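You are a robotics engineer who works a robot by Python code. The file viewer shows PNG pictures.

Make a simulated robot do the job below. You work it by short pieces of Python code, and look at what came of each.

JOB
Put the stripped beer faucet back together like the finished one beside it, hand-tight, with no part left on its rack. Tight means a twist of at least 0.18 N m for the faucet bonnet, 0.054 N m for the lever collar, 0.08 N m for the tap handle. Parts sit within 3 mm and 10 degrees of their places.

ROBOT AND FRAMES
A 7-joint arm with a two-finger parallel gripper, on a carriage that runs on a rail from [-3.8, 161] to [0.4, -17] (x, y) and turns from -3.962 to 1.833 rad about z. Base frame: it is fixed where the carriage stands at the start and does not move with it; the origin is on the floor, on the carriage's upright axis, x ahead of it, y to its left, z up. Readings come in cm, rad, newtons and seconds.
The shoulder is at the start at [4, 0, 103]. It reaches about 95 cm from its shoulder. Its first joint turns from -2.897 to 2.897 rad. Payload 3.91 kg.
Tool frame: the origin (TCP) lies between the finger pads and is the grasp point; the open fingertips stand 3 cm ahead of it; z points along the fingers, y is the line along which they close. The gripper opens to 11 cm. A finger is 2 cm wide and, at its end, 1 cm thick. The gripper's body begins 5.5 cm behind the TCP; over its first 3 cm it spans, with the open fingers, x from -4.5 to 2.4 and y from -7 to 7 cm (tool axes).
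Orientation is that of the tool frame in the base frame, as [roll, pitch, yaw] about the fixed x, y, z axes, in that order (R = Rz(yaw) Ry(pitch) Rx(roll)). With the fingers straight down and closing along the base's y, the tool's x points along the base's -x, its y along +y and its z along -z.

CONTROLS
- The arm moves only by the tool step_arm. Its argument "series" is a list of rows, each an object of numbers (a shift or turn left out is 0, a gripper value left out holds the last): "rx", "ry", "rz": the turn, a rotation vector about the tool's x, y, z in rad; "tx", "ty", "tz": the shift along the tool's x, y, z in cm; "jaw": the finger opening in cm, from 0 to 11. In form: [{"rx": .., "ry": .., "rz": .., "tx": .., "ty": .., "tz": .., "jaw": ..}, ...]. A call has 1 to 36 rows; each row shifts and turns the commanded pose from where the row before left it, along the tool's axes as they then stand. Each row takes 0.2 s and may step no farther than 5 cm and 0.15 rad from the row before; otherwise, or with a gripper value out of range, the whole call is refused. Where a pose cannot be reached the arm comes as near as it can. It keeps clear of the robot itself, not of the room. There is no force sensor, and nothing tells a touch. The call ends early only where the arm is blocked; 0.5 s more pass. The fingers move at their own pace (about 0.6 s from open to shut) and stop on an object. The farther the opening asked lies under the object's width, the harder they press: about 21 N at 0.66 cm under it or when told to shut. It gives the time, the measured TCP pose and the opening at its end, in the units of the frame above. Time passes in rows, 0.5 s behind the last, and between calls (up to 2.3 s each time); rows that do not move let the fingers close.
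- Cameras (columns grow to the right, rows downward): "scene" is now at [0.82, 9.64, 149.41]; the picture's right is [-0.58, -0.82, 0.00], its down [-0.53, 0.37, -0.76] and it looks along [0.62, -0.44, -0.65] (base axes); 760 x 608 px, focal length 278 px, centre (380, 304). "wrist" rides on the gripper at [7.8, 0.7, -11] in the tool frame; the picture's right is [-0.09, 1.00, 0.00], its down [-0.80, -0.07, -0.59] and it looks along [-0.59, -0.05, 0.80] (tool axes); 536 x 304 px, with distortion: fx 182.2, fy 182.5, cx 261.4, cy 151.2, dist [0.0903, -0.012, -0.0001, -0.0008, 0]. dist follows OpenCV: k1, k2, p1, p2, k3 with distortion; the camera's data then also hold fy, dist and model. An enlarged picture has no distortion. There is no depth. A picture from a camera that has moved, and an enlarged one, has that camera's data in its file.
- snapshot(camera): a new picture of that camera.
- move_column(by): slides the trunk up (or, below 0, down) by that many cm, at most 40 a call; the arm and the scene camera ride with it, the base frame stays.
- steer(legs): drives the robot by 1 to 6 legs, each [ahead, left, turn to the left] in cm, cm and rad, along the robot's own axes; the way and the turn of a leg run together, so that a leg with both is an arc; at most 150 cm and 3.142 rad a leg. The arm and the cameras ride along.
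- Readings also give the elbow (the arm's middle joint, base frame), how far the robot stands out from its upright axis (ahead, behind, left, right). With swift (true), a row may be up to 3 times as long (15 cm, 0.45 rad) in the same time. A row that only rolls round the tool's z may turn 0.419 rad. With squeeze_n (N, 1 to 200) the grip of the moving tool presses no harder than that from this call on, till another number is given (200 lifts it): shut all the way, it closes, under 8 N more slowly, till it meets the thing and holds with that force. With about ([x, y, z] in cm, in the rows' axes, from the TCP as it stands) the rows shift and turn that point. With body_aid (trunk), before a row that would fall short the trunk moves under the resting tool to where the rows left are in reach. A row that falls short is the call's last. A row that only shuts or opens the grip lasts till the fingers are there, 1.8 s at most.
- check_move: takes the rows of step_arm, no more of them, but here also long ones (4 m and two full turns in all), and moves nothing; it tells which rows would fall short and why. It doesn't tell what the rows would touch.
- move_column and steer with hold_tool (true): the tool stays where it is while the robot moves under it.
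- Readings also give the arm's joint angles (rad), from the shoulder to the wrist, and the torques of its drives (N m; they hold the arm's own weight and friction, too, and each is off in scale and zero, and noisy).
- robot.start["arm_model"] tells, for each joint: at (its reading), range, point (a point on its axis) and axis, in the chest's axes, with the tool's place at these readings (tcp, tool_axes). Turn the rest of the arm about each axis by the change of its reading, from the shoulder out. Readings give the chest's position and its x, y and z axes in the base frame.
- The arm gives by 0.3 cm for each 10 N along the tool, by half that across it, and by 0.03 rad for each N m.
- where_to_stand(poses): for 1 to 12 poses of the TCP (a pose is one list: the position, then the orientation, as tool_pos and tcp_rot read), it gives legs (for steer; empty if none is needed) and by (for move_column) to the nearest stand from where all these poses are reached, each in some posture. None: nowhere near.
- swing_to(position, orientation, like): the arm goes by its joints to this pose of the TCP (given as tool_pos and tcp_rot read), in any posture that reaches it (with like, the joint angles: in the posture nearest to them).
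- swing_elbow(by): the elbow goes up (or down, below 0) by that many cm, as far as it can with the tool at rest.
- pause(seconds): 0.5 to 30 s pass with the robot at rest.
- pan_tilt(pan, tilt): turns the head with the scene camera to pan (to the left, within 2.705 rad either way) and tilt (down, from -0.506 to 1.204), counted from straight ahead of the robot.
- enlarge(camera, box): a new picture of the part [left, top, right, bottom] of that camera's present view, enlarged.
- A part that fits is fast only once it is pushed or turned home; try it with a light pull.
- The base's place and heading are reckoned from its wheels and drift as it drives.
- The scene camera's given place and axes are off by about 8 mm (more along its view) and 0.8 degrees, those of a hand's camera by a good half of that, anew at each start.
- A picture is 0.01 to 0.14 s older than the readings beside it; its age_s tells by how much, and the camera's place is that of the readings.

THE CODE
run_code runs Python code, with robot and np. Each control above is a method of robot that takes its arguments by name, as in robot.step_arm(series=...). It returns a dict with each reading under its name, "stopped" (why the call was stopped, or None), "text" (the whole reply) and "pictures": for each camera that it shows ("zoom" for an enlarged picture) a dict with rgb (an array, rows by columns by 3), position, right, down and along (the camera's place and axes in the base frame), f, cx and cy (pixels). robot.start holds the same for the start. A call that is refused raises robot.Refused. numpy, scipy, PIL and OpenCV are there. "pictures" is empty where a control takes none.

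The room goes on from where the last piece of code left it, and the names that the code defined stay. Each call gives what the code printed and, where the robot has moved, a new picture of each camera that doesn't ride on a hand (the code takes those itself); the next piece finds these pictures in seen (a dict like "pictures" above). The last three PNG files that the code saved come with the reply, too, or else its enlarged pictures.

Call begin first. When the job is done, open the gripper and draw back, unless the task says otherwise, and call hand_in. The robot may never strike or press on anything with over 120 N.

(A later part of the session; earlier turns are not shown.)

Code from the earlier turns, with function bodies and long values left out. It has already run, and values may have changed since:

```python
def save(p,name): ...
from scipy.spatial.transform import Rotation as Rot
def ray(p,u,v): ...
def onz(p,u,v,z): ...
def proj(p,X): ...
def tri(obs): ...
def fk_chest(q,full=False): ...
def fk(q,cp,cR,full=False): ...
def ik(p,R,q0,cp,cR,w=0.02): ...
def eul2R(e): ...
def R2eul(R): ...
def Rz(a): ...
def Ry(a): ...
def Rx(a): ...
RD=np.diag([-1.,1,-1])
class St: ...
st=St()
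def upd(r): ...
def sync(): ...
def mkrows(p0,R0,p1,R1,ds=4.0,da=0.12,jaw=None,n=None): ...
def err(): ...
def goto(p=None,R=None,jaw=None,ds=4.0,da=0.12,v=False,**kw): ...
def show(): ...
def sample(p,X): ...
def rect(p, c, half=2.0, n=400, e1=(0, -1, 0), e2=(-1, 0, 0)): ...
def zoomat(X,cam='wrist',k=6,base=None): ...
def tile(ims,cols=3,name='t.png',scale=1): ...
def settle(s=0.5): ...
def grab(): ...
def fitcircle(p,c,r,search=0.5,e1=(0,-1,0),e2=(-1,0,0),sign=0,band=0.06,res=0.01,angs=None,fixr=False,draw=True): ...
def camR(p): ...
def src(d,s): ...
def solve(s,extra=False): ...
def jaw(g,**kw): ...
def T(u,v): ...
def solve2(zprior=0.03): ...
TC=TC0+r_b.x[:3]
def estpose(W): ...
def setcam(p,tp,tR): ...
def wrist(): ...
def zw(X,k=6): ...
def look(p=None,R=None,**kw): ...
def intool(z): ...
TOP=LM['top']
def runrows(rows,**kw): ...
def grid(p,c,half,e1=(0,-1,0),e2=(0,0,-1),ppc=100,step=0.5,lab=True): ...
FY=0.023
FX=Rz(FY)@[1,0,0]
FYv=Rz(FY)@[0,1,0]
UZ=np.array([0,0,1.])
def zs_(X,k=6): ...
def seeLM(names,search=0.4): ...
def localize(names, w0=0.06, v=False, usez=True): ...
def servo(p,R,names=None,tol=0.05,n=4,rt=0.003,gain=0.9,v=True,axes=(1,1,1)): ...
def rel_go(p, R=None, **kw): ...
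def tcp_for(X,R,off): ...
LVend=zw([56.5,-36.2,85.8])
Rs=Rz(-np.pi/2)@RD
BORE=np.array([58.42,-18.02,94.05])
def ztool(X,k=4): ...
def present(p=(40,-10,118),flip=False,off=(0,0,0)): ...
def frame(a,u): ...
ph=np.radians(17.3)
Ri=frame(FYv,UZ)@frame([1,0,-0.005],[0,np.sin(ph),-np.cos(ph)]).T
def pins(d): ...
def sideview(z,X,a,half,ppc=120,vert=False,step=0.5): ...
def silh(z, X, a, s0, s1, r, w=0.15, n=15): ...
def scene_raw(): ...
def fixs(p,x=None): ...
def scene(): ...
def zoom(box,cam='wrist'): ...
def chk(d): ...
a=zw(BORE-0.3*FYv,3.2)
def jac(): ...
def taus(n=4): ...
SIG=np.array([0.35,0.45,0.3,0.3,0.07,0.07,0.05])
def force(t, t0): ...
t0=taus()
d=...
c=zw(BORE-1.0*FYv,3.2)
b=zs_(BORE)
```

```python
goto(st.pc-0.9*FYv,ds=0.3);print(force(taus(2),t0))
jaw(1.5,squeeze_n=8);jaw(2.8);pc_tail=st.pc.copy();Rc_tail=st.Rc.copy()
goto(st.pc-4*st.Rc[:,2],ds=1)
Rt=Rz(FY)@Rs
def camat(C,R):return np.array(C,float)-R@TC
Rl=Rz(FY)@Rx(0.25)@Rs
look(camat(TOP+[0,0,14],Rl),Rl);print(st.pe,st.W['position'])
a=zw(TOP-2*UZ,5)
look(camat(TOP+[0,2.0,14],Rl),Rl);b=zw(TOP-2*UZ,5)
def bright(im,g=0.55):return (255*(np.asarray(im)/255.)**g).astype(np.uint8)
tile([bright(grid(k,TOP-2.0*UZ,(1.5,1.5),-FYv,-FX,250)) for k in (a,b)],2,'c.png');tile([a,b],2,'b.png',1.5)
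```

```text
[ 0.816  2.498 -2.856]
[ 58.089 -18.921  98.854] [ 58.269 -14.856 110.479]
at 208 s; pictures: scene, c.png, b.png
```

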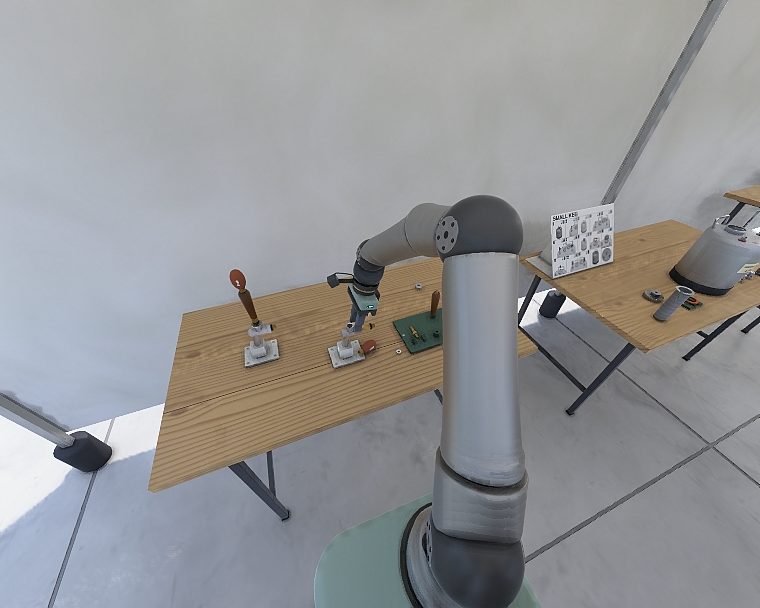

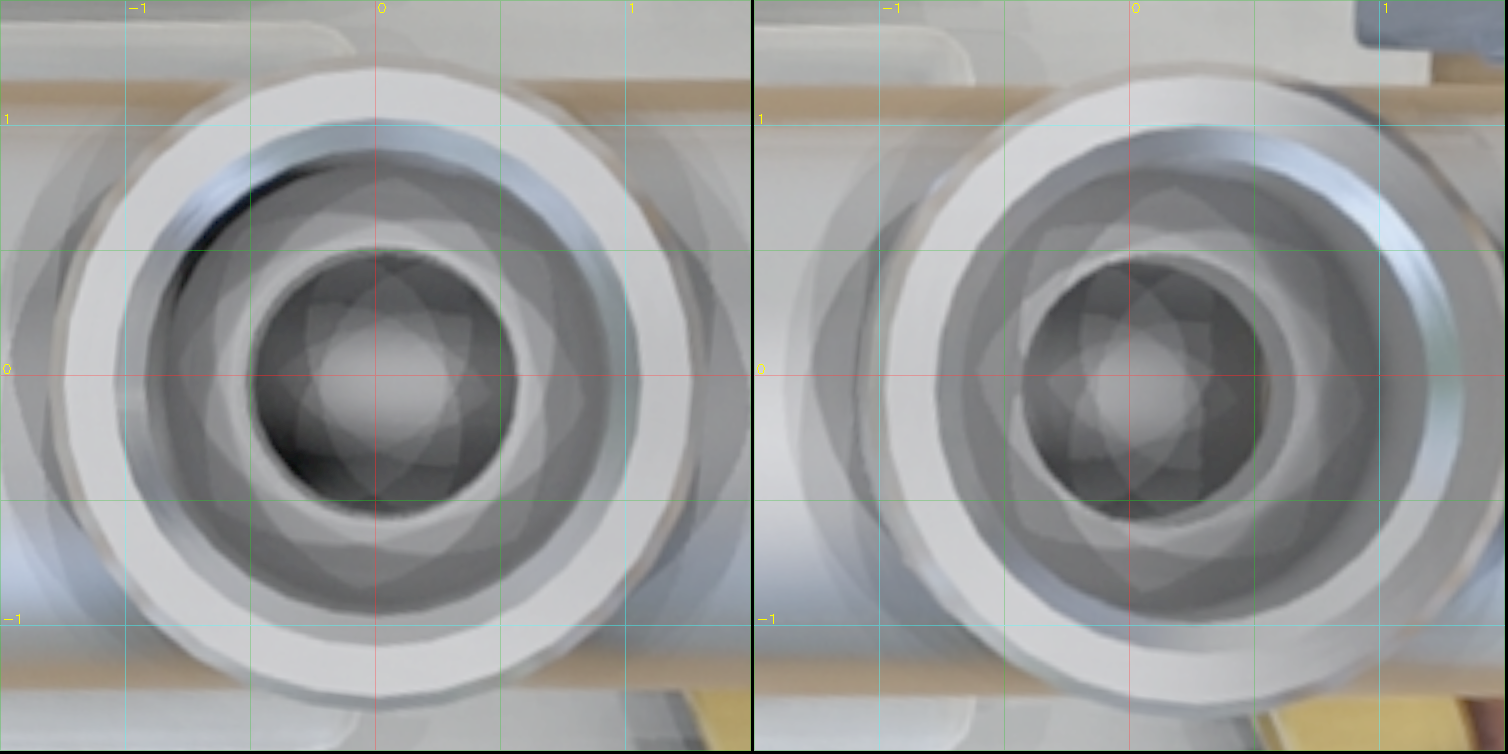

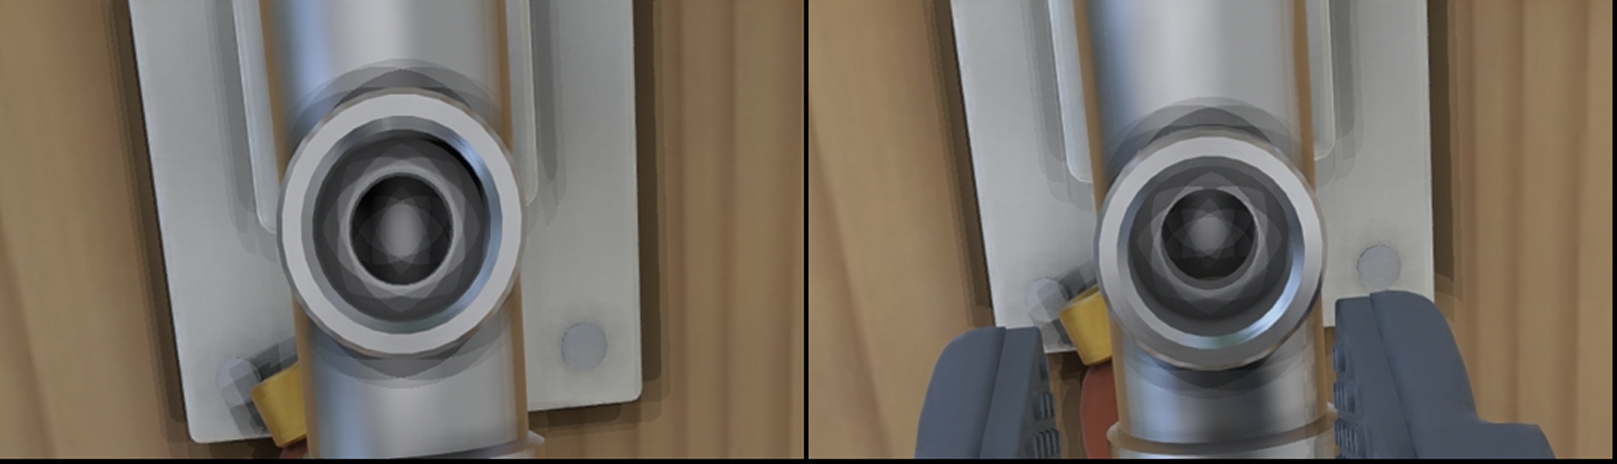

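```python
goto(st.pc+[0,-3,2],ds=1.5)
goto(pc_tail-3*Rc_tail[:,2]+2.6*FYv,Rc_tail);look();localize(['washer'])
tg=pins(2.78)+[0,0,-0.15]
rel_go(tg,Ri,ds=0.8);servo(tg,Ri,['washer'],tol=0.05,n=3,rt=0.006)
def meas(s0=0.25,s1=2.3,pic=True):
    a=zw(BORE-1.0*FYv,3.2);scene();b=zs_(BORE);o=[]
    w1=silh(a,BORE,-FYv,-0.7,-0.2,1.40);s1_=silh(b,BORE,-FYv,-0.7,-0.3,1.40);A=np.array([w1[2][[0,2]],s1_[2][[0,2]]])
    for s in (s0,s1):
        w2=silh(a,BORE,-FYv,s-0.1,s+0.1,0.61,0.28);s2=silh(b,BORE,-FYv,s-0.1,s+0.1,0.61,0.28);e=np.array([w2[0]-w1[0],s2[0]-s1_[0]])
        print(' s',s,'rel',e,'r',w2[1],s2[1],'dx,dz',np.linalg.solve(A,e))
    if pic:tile([sideview(k,BORE,-FYv,(4.5,2.2),90) for k in (a,b)],2,'c.png')
meas(0.6,1.9)
```

```text
servo 3 at [ 57.776 -19.626  96.205] err [ 0.062 -0.081 -0.074] [0.455 1.505 4.729]
 s 0.6 rel [-0.016  0.116] r 0.61 0.624 dx,dz [ 0.095 -0.275]
 s 1.9 rel [-0.014  0.066] r 0.604 0.782 dx,dz [ 0.062 -0.165]
at 215 s; pictures: scene, c.png
```

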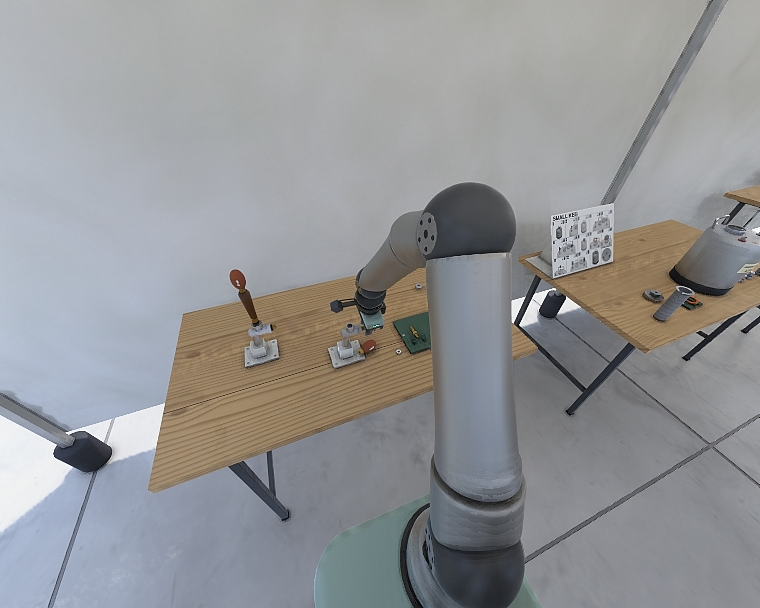

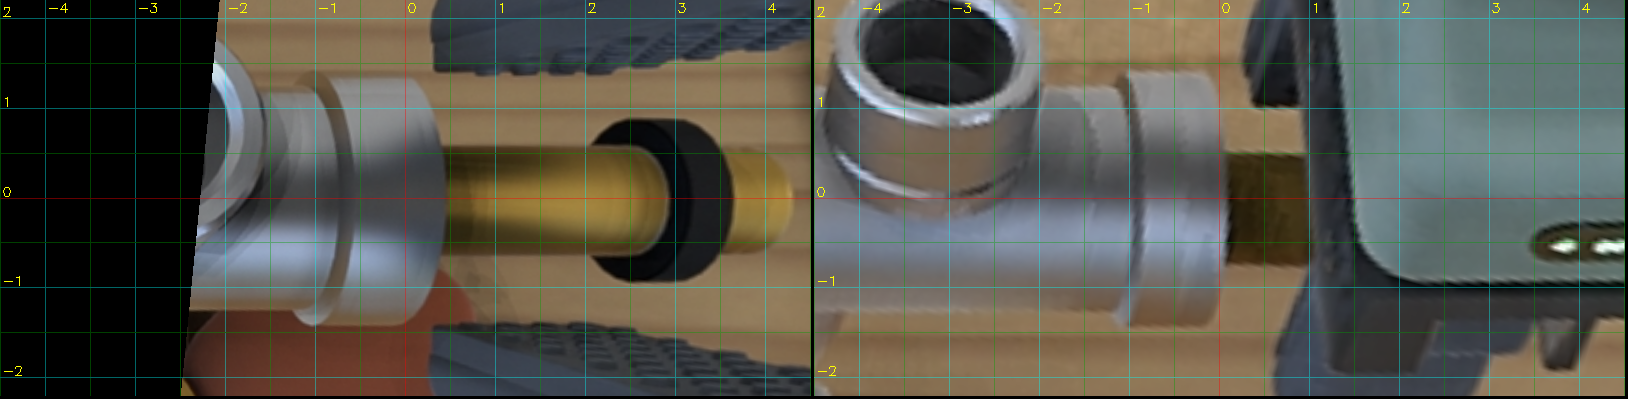

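```python
t0=taus()
print(jaw(0,squeeze_n=20));print(force(taus(2),t0))
goto(st.pc-1.0*FYv+[0,0,0.05],ds=0.25);print(force(taus(2),t0))
goto(st.pc-2.4*FYv,ds=0.3);print(force(taus(2),t0))
look();localize(['washer']);print(st.pe-pins(-0.6),Rot.from_matrix(st.Re@Ri.T).as_rotvec()*1000)
meas(1.2,2.2);meas(1.2,3.5)
c=ztool([2,0,2.4],3);tile([grid(intool(c),[1,0,2.4],(4.5,1.5),(-1,0,0),(0,-1,0),140)],1,'a.png')
```

```text
1.16
[-0.116  0.107 -0.041]
[-0.036 -0.012 -0.47 ]
[0.099 0.157 0.744]
[ 0.021  0.061 -0.249] [0.142 0.308 4.875]
 s 1.2 rel [0.036 0.08 ] r 0.618 0.61 dx,dz [-0.005 -0.113]
 s 2.2 rel [0.02 0.11] r 0.606 0.608 dx,dz [ 0.039 -0.205]
 s 1.2 rel [0.038 0.08 ] r 0.62 0.608 dx,dz [-0.008 -0.11 ]
 s 3.5 rel [0.004 0.146] r 0.618 0.614 dx,dz [ 0.086 -0.309]
at 224 s; pictures: scene, c.png, a.png
```

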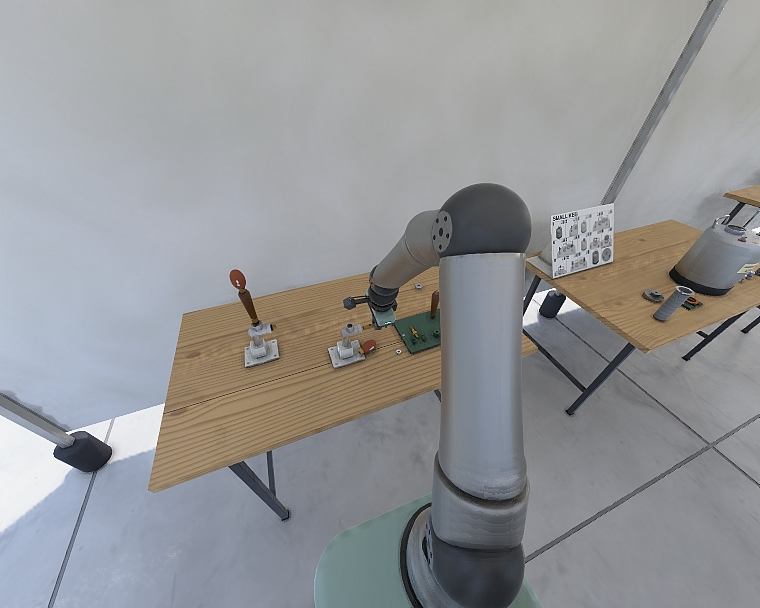

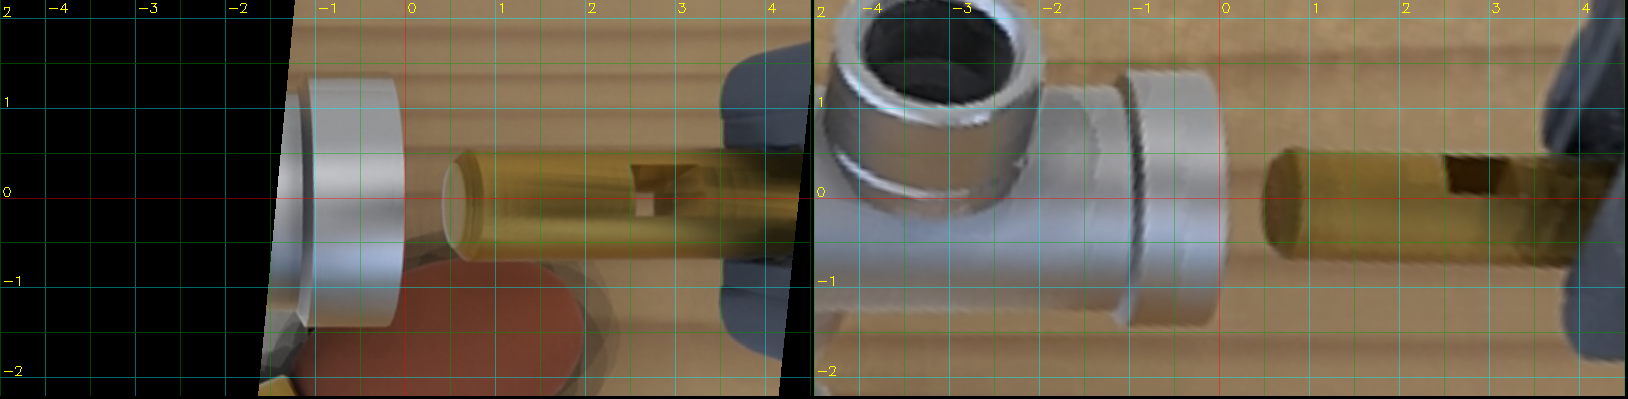

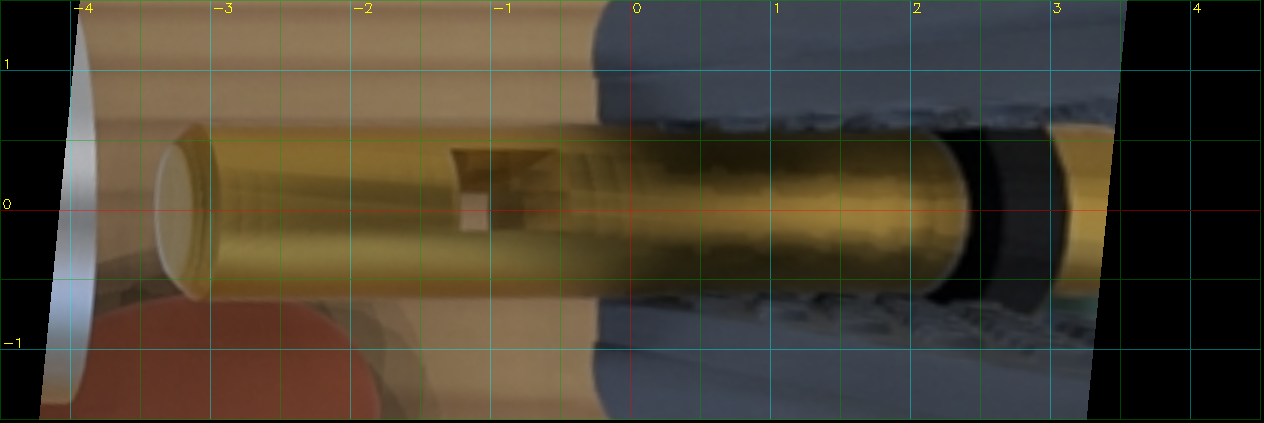

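```python
tipT=st.Re.T@(BORE-0.52*FYv+[-0.03,0,-0.05]-st.pe);print(tipT)
Ri=frame(FYv,UZ)@frame([1,0,-0.092],[0,np.sin(ph),-np.cos(ph)]).T
rel_go(pins(-0.5),Ri,ds=0.3,da=0.03);servo(pins(-0.5),Ri,['washer'],tol=0.04,n=4,rt=0.004)
meas(1.1,2.1);meas(1.1,3.3)
```

```text
[4.315 0.03  2.271]
servo 4 at [ 57.651 -22.667  96.6  ] err [-0.053 -0.041  0.022] [ 2.276  2.172 -2.854]
 s 1.1 rel [0.056 0.026] r 0.628 0.612 dx,dz [-0.069  0.036]
 s 2.1 rel [0.048 0.024] r 0.62 0.606 dx,dz [-0.058  0.028]
 s 1.1 rel [0.058 0.028] r 0.628 0.612 dx,dz [-0.07   0.035]
 s 3.3 rel [0.138 0.034] r 0.54 0.602 dx,dz [-0.188  0.154]
at 230 s; pictures: scene, c.png
```

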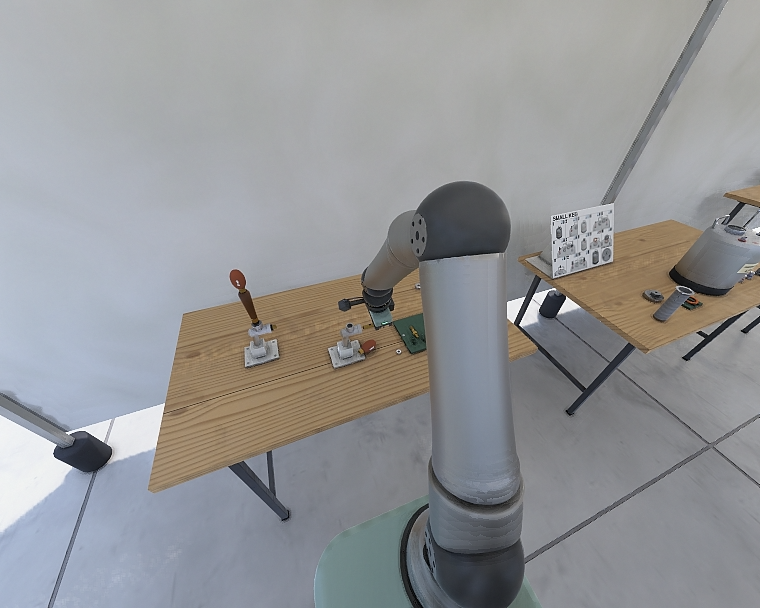

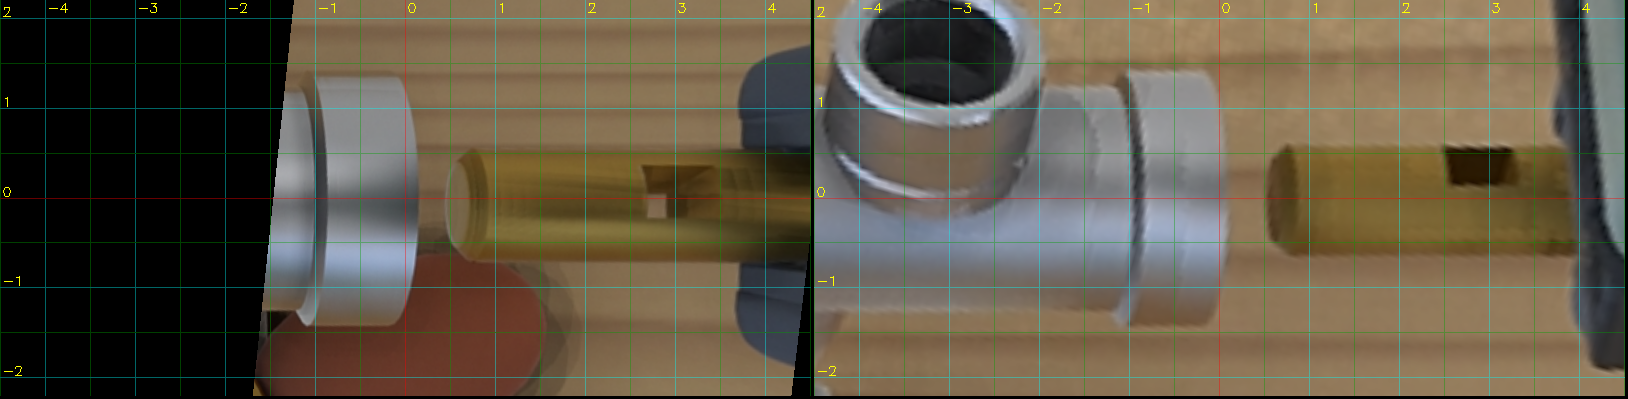

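```python
goto(st.pc+[0.04,0,0]+0.3*FYv,ds=0.3);t0=taus()
d=-0.2
def stepin(dd,dx=0,dz=0):
    global d
    goto(st.pc+dd*FYv+[dx,0,dz],ds=0.25);d+=dd;t=taus(2);wrist();localize(['washer']);f=force(t,t0)
    print(round(d,2),st.pe-pins(d),f);return f
stepin(1.2);stepin(1.4);meas(0.5,0.6)
```

```text
1.0 [ 0.016 -0.034 -0.093] [-2.22   1.209  2.515]
2.4 [ 0.02   0.044 -0.108] [-0.355 -0.895  2.206]
 s 0.5 rel [-0.008 -0.004] r 0.622 0.626 dx,dz [ 0.01  -0.005]
 s 0.6 rel [-0.008  0.038] r 0.622 0.6 dx,dz [ 0.036 -0.095]
at 237 s; pictures: scene, c.png
```

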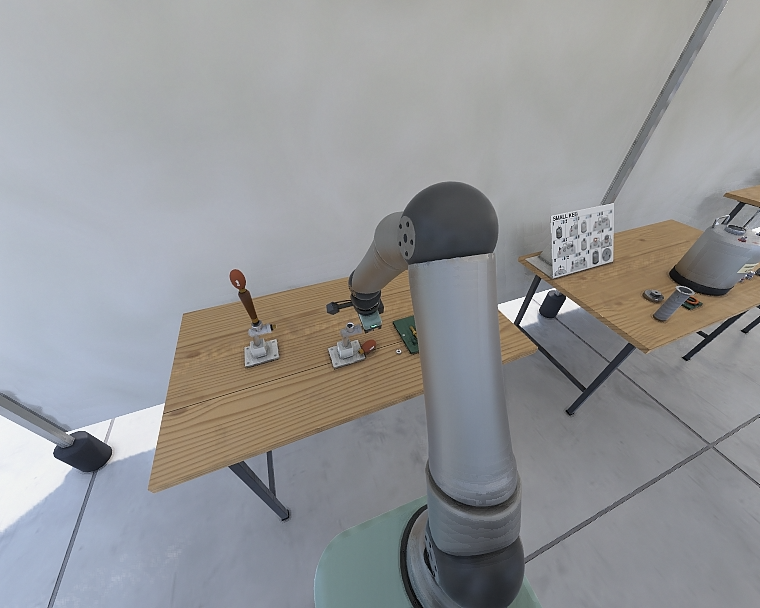

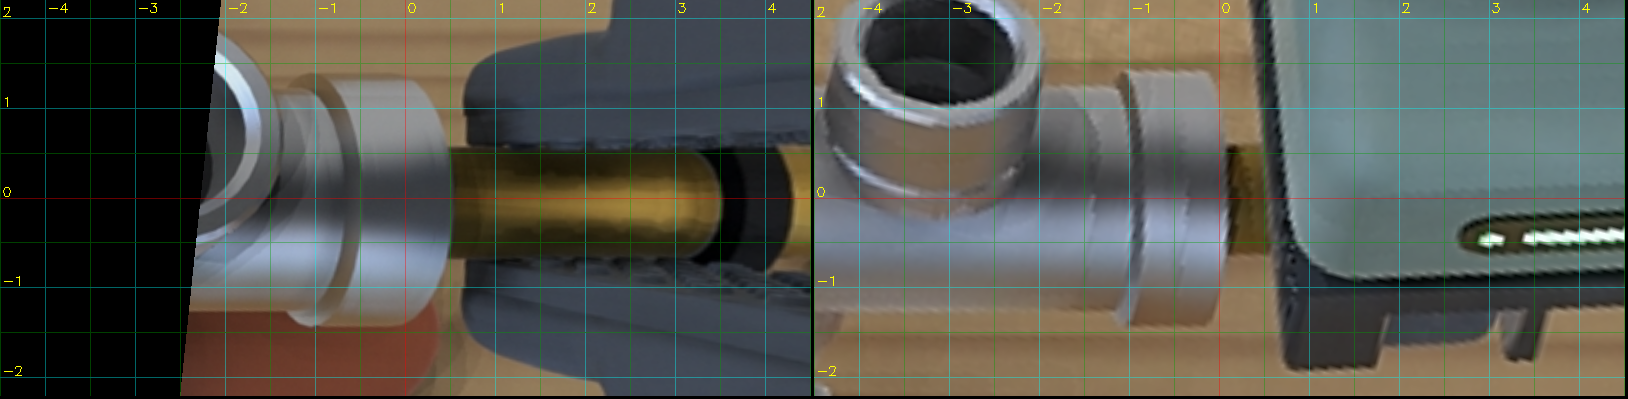

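```python
t0=taus()
stepin(0.25,0,0.04);stepin(0.2);stepin(0.15);f=stepin(0.12)
a=zw(TOP-1.5*UZ-1.5*FYv,3.2);tile([a],1,'a.png',2)
```

```text
2.65 [ 0.037 -0.037 -0.108] [-0.143  1.745 -0.162]
2.85 [ 0.022 -0.039 -0.036] [0.616 3.197 0.165]
3.0 [ 0.018 -0.19  -0.04 ] [0.079 5.947 0.233]
3.12 [ 0.021 -0.333 -0.075] [ 0.959  7.621 -0.023]
at 245 s; pictures: scene, a.png
```

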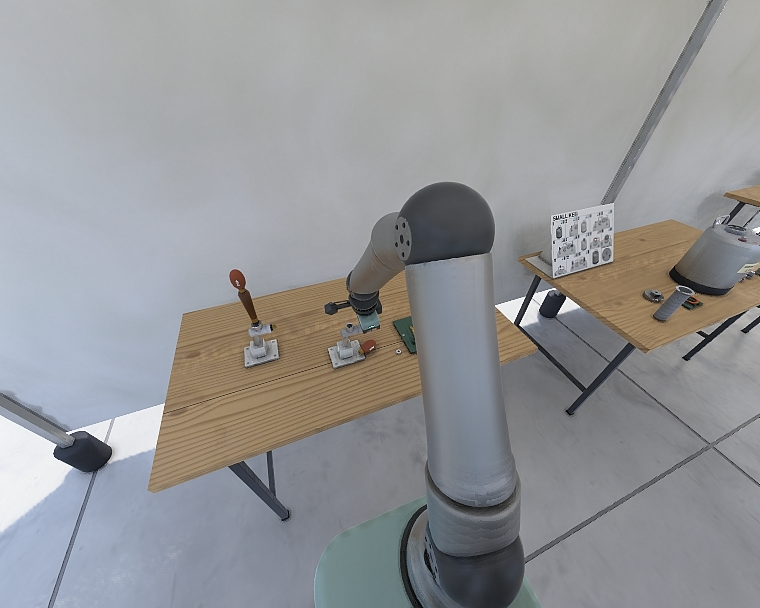

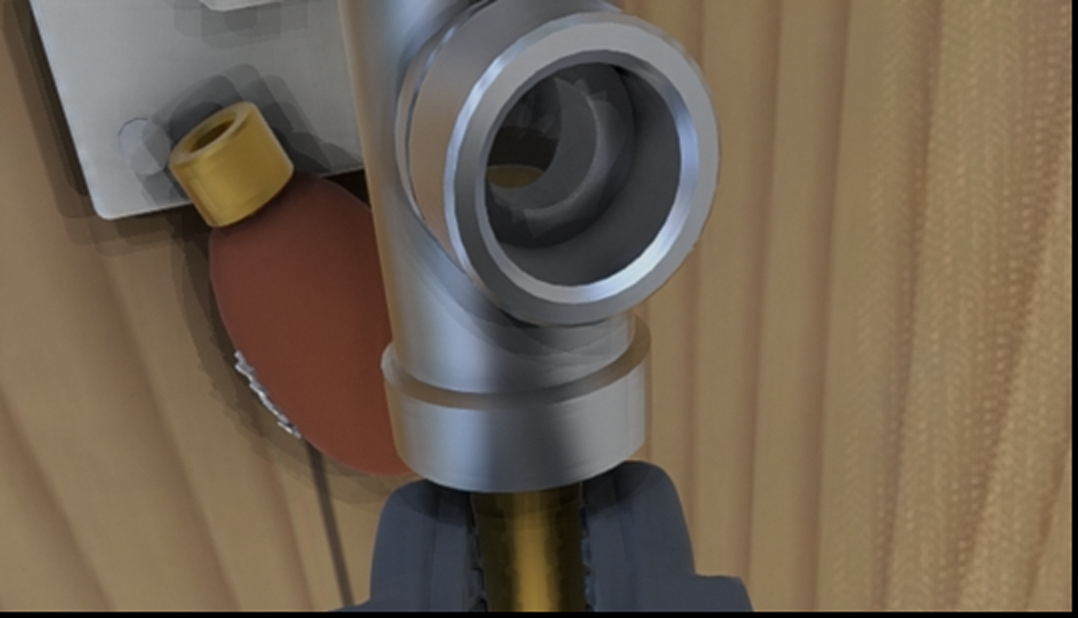

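```python
goto(st.pc-0.55*FYv,ds=0.25);d-=0.55;pc0=st.pc.copy();d0=d
for dx,dz in [(0,0.2),(0,-0.12),(-0.15,0.04),(0.12,0.04)]:
    goto(pc0+[dx,0,dz],ds=0.1);t=taus(2);wrist();localize(['washer']);print('free',dx,dz,st.pe-pins(d0),force(t,t0))
    goto(st.pc+0.5*FYv,ds=0.15);t=taus(2);wrist();localize(['washer']);e=st.pe-pins(0);print('  push',e,'depth',e@FYv,force(t,t0))
    if e@FYv>2.95:print('passed');break
    goto(st.pc-0.5*FYv,ds=0.25)
```

```text
free 0 0.2 [-0.016 -0.036  0.035] [-2.475 -0.307  3.017]
  push [-0.097  2.745  0.001] depth 2.746234577023294 [-1.455  5.045  0.802]
free 0 -0.12 [ 0.068 -0.055 -0.076] [-0.444  1.101 -4.689]
  push [-0.005  3.059 -0.123] depth 3.0580034259313322 [-0.184  1.247 -5.785]
passed
at 255 s; pictures: scene, 728_zoom.png, 734_zoom.png, 739_zoom.png
```

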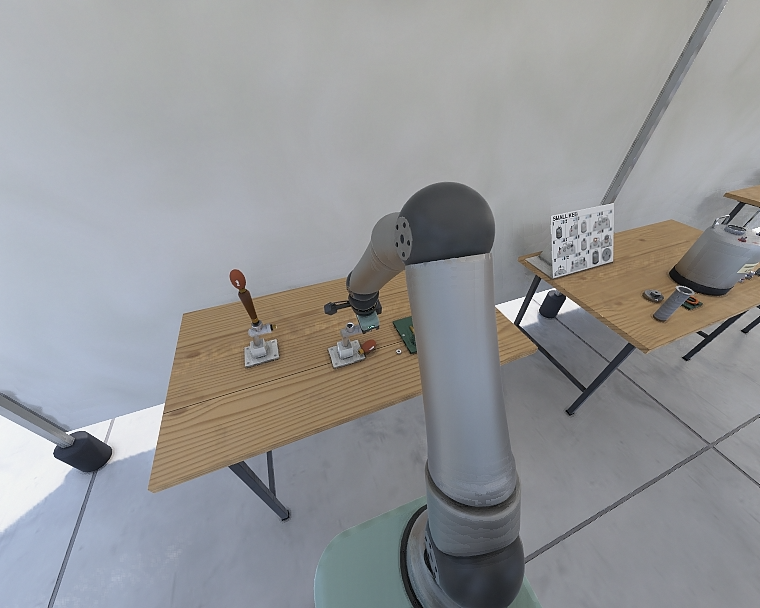

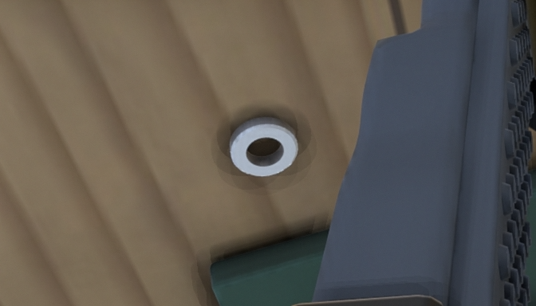

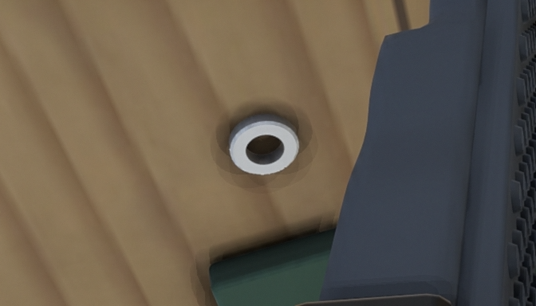

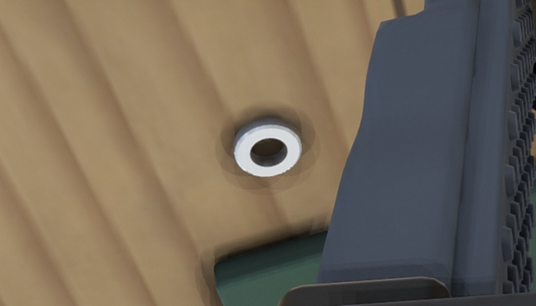

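```python
goto(st.pc+0.1*FYv+[0,0,0.05],ds=0.1);t=taus(2);wrist();localize(['washer']);e=st.pe-pins(0);print(e,force(t,t0));dep=e@FYv
jaw(1.5,squeeze_n=8);jaw(2.8)
goto(st.pc-2.85*FYv+[0,0,0.05],ds=0.7);look();localize(['washer']);print(st.pe-pins(0))
meas(0.5,1.8)
```

```text
[ 0.015  3.146 -0.097] [ 0.371  0.707 -3.355]
[-0.009  0.305 -0.039]
 s 0.5 rel [-0.026  0.052] r 0.616 0.626 dx,dz [ 0.072 -0.156]
 s 1.8 rel [-0.02   0.112] r 0.61 0.61 dx,dz [ 0.101 -0.276]
at 259 s; pictures: scene, c.png
```

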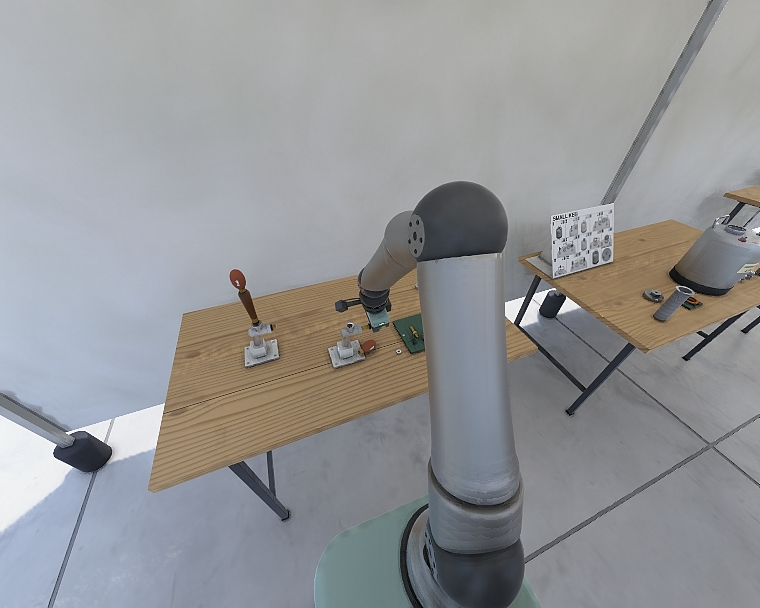

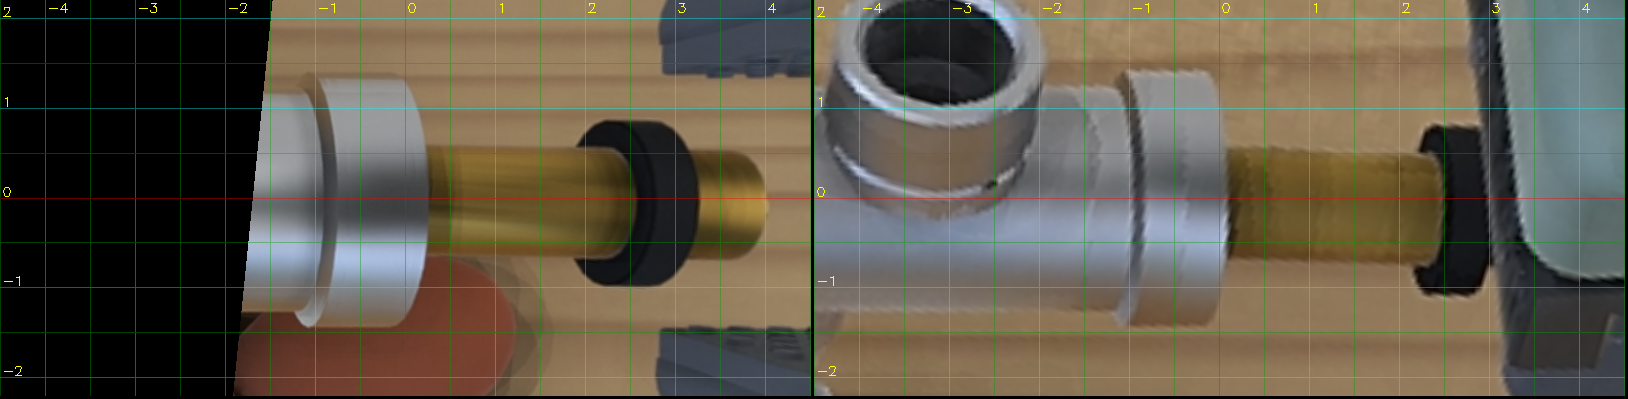

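```python
goto(st.pc+[0.03,0,-0.12],ds=0.2);t0=taus();print(jaw(0,squeeze_n=15));wrist();localize(['washer']);y0=st.pe@FYv
goto(st.pc+[-0.02,0,0.2],ds=0.1);print(force(taus(2),t0))
for i in range(8):
    goto(st.pc+0.3*FYv,ds=0.15);t=taus(2);wrist();localize(['washer']);f=force(t,t0);dep=3.15+st.pe@FYv-y0
    print(round(dep,2),(st.pe-pins(0))[[0,2]],f)
    if f[1]>6:break
a=zw(TOP-1.5*UZ-1.5*FYv,3.2);scene();tile([a,zs_(BORE)],2,'a.png',1.3)
```

```text
1.17
[0.007 0.211 0.373]
3.48 [-0.117 -0.004] [-1.434 -0.041 -0.612]
3.74 [-0.069 -0.091] [ 0.273  0.012 -0.216]
4.09 [-0.112 -0.005] [-0.263  0.322 -0.122]
4.22 [-0.019 -0.002] [0.076 0.07  0.062]
4.62 [-0.021 -0.034] [-0.041 -0.062 -0.614]
4.95 [-0.083  0.048] [ 0.433 -0.209  0.192]
5.22 [-0.076  0.02 ] [-0.054  0.257  0.298]
5.54 [-0.024  0.036] [-0.025  0.098  0.301]
at 279 s; pictures: scene, a.png
```

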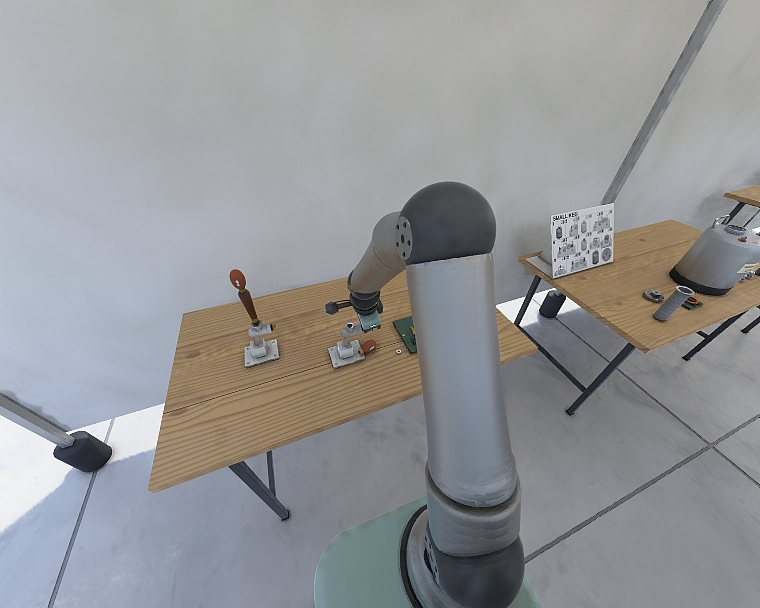

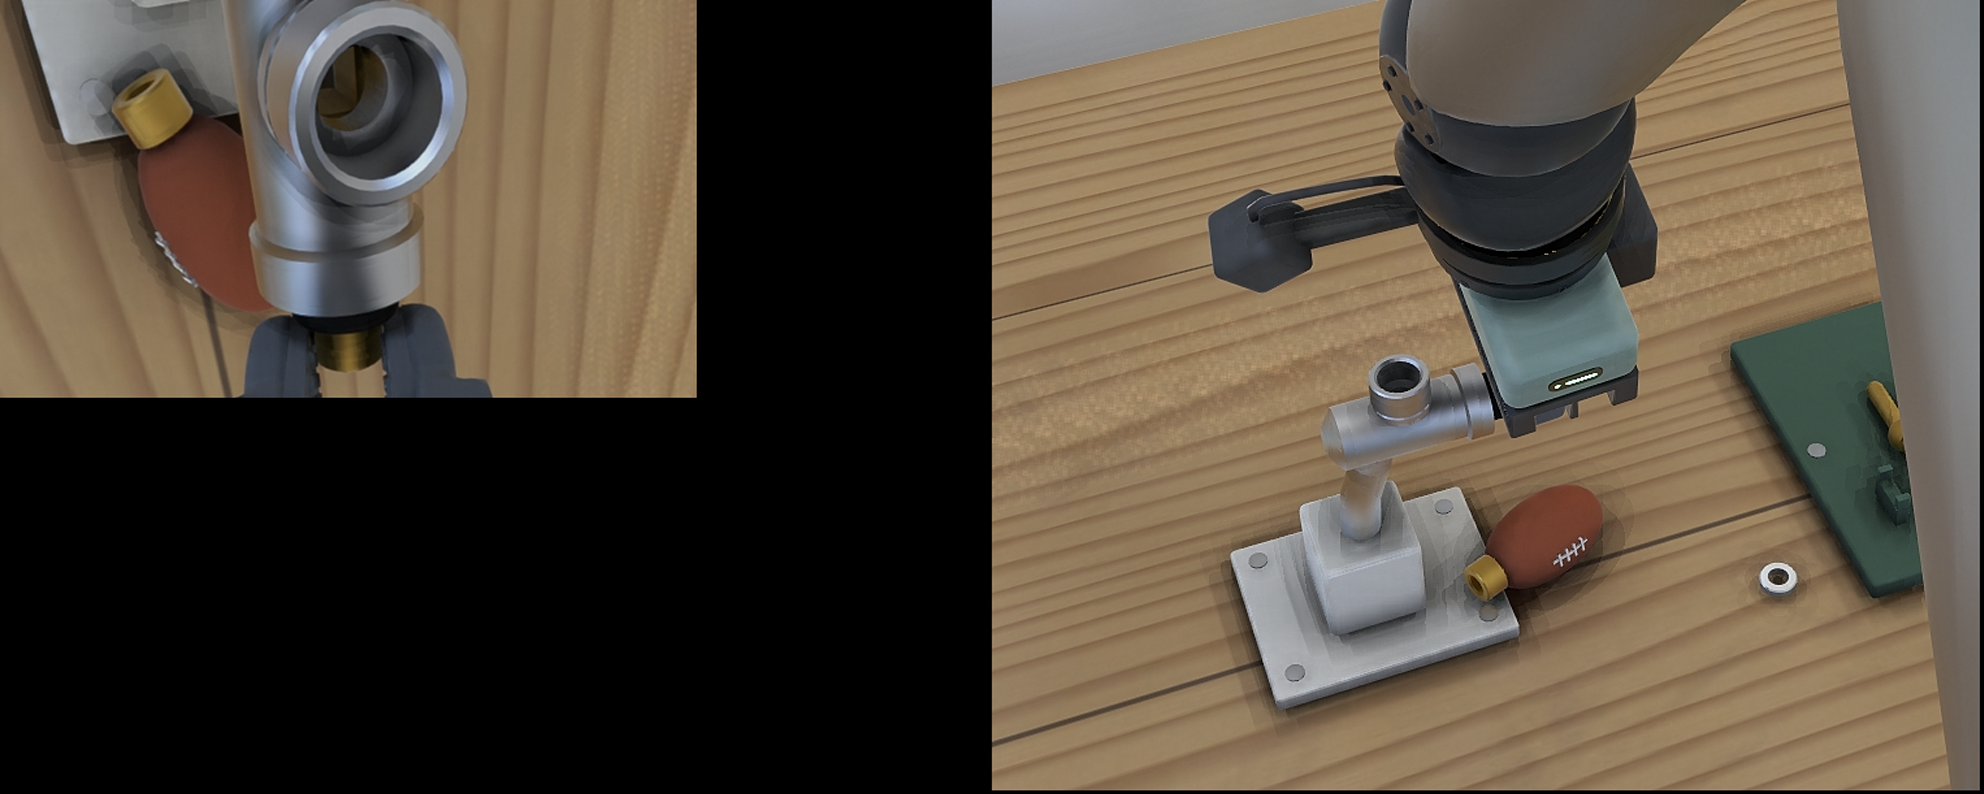

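```python
for i in range(6):
    goto(st.pc+0.15*FYv,ds=0.15);t=taus(2);wrist();localize(['washer']);f=force(t,t0);dep=3.15+st.pe@FYv-y0
    print(round(dep,2),(st.pe-pins(0))[[0,2]],f)
    if f[1]>8:break
a=zw(TOP-1.5*UZ-1.5*FYv,3.2);tile([a],1,'a.png',2)
```

```text
5.67 [-0.075  0.027] [0.636 2.92  0.498]
5.67 [-0.037  0.025] [0.899 4.506 0.139]
5.66 [-0.035 -0.001] [ 0.404  7.62  -0.142]
5.68 [-0.049 -0.004] [-0.564  9.657 -2.226]
at 284 s; pictures: scene, a.png
```

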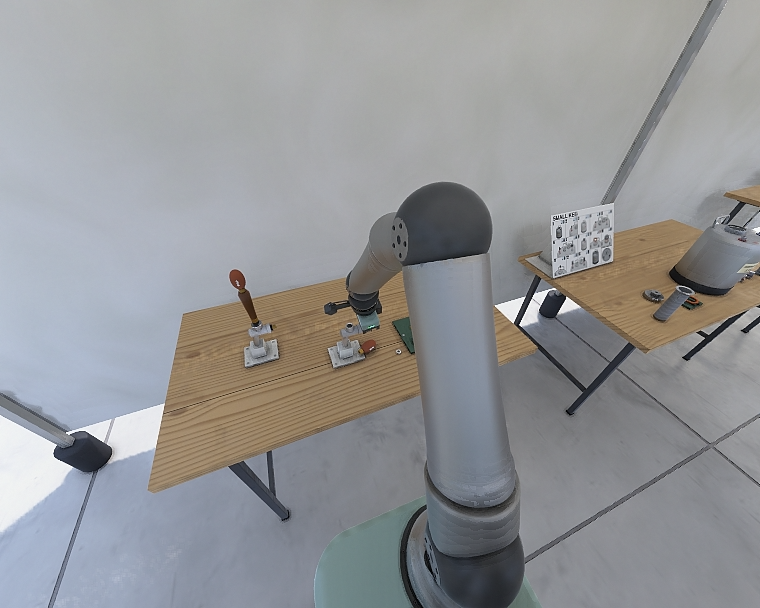

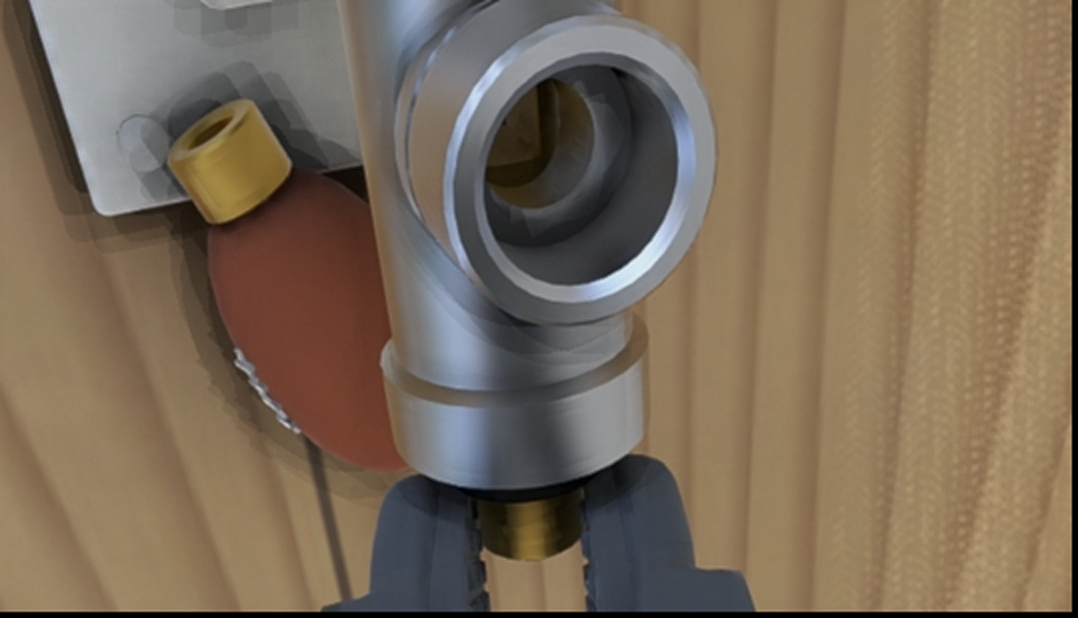

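```python
goto(st.pc-0.42*FYv,ds=0.2);jaw(1.5,squeeze_n=8);jaw(3.5)
goto(st.pc-0.5*FYv-5*st.Rc[:,2],ds=1.2)
pl=camat(TOP+[0,0,16],Rl);print(pl)
look(pl,Rl);servo(pl,Rl,['top'],tol=0.06,n=2,rt=0.01);print(st.W['position']-TOP)
a=zw(TOP-2*UZ,6);b=zw(BORE,4)
tile([bright(grid(a,TOP-1.75*UZ,(1.5,1.5),-FYv,-FX,250)),grid(b,BORE,(2.5,2.5),-FYv,-FX,150)],2,'c.png')
```

```text
[ 58.112 -18.682 100.767]
servo 2 at [ 58.11  -18.683 100.807] err [-0.002 -0.001  0.04 ] [-3.592 -6.775 -3.351]
[-0.067  0.04  16.027]
at 293 s; pictures: scene, c.png
```

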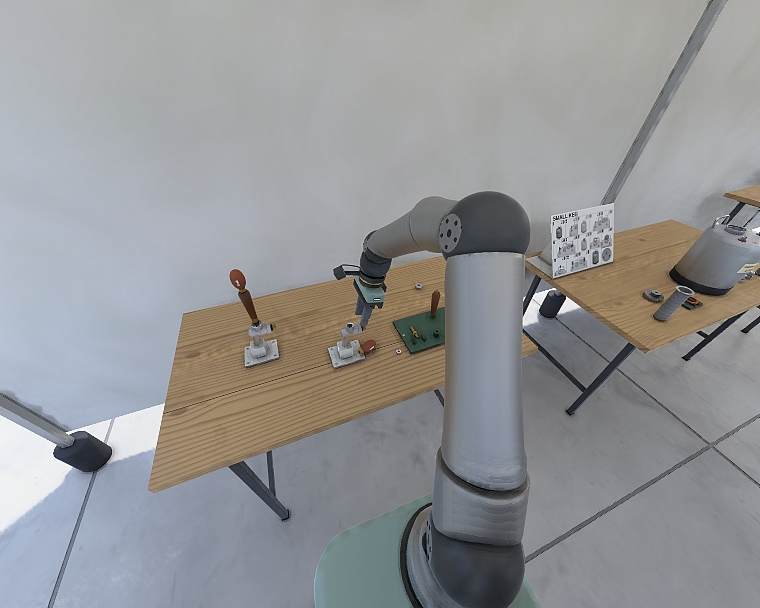

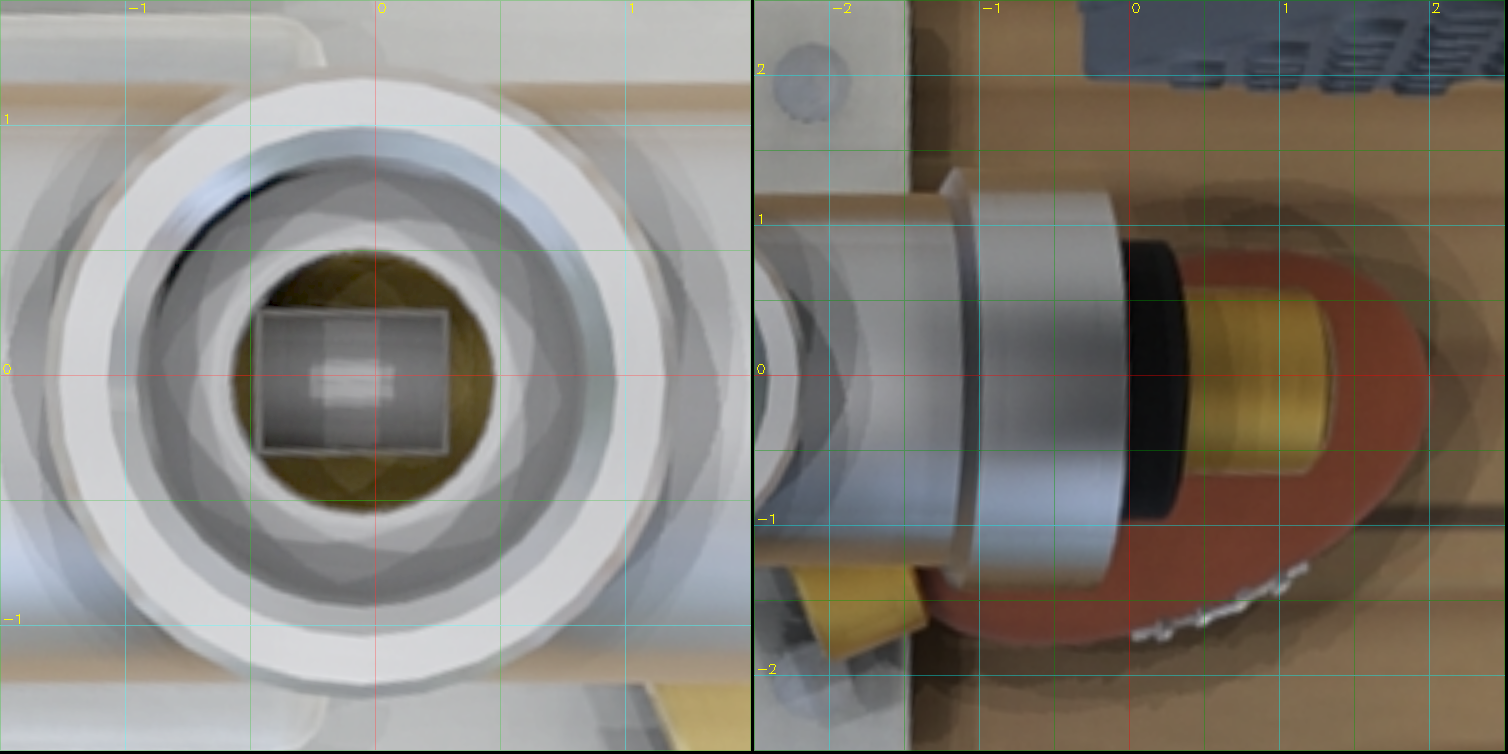

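```python
goto(st.pc+[0,-4,3]);goto([57,-36,101],Rz(-0.3)@RD,jaw=6)
look([62,-36.3,94.5],RD);show();localize(['rs1','washer'],v=True)
LA=zw([58,-36.2,85.7],4.3)
look([56.5,-36.3,91],Ry(-0.55)@RD);localize(['rs1'],v=True);LB=zw([57,-36.2,85.7],6);print(LA['position'],LB['position'],LVend['position'])
tile([grid(LA,[58.5,-36.2,85.7],(1.5,3.5),(0,-1,0),(-1,0,0),130),grid(LB,[58.5,-36.2,85.7],(1.5,3.5),(0,-1,0),(-1,0,0),130),grid(LVend,[55.9,-36.2,85.8],(1.5,1.5),(0,-1,0),(0,0,-1),250)],3,'c.png')
```

```text
p [ 62.02 -36.46  94.59] e [ 0.02 -0.16  0.09] [-0.001 -0.003 -0.005] gap 6.02 q [ 0.674  0.864  0.569  1.417 -0.506  1.005  0.007] tau [  0.04 -23.76   3.99  -5.62   0.03   0.03   0.01]
loc [-0.002  0.031  0.005] [0.14  0.005 0.026] [('rs1', np.float64(1.0))] [ 0.1 -0. ]
loc [0.002 0.089 0.031] [ 0.251 -0.1    0.266] [('rs1', np.float64(1.0))] [0.3 0.1]
[ 55.234 -36.009 104.743] [ 45.401 -36.149  96.34 ] [ 33.773 -39.664  91.476]
at 300 s; pictures: scene
```

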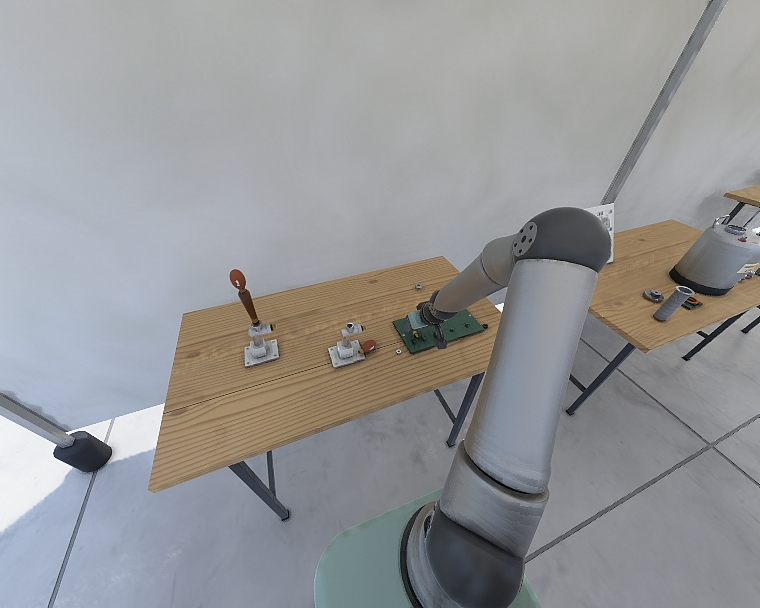

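```python
_n=[0]
def pic(ims,cols=3,scale=1):
    _n[0]+=1;tile(ims,cols,'p%03d.png'%_n[0],scale)
pic([grid(LA,[58.5,-36.2,85.7],(1.5,3.5),(0,-1,0),(-1,0,0),130),grid(LB,[58.5,-36.2,85.7],(1.5,3.5),(0,-1,0),(-1,0,0),130),grid(LVend,[55.9,-36.2,85.8],(1.5,1.5),(0,-1,0),(0,0,-1),250)],3)
pic([LB],1,2)
```

```text
at 300 s; pictures: p002.png
```

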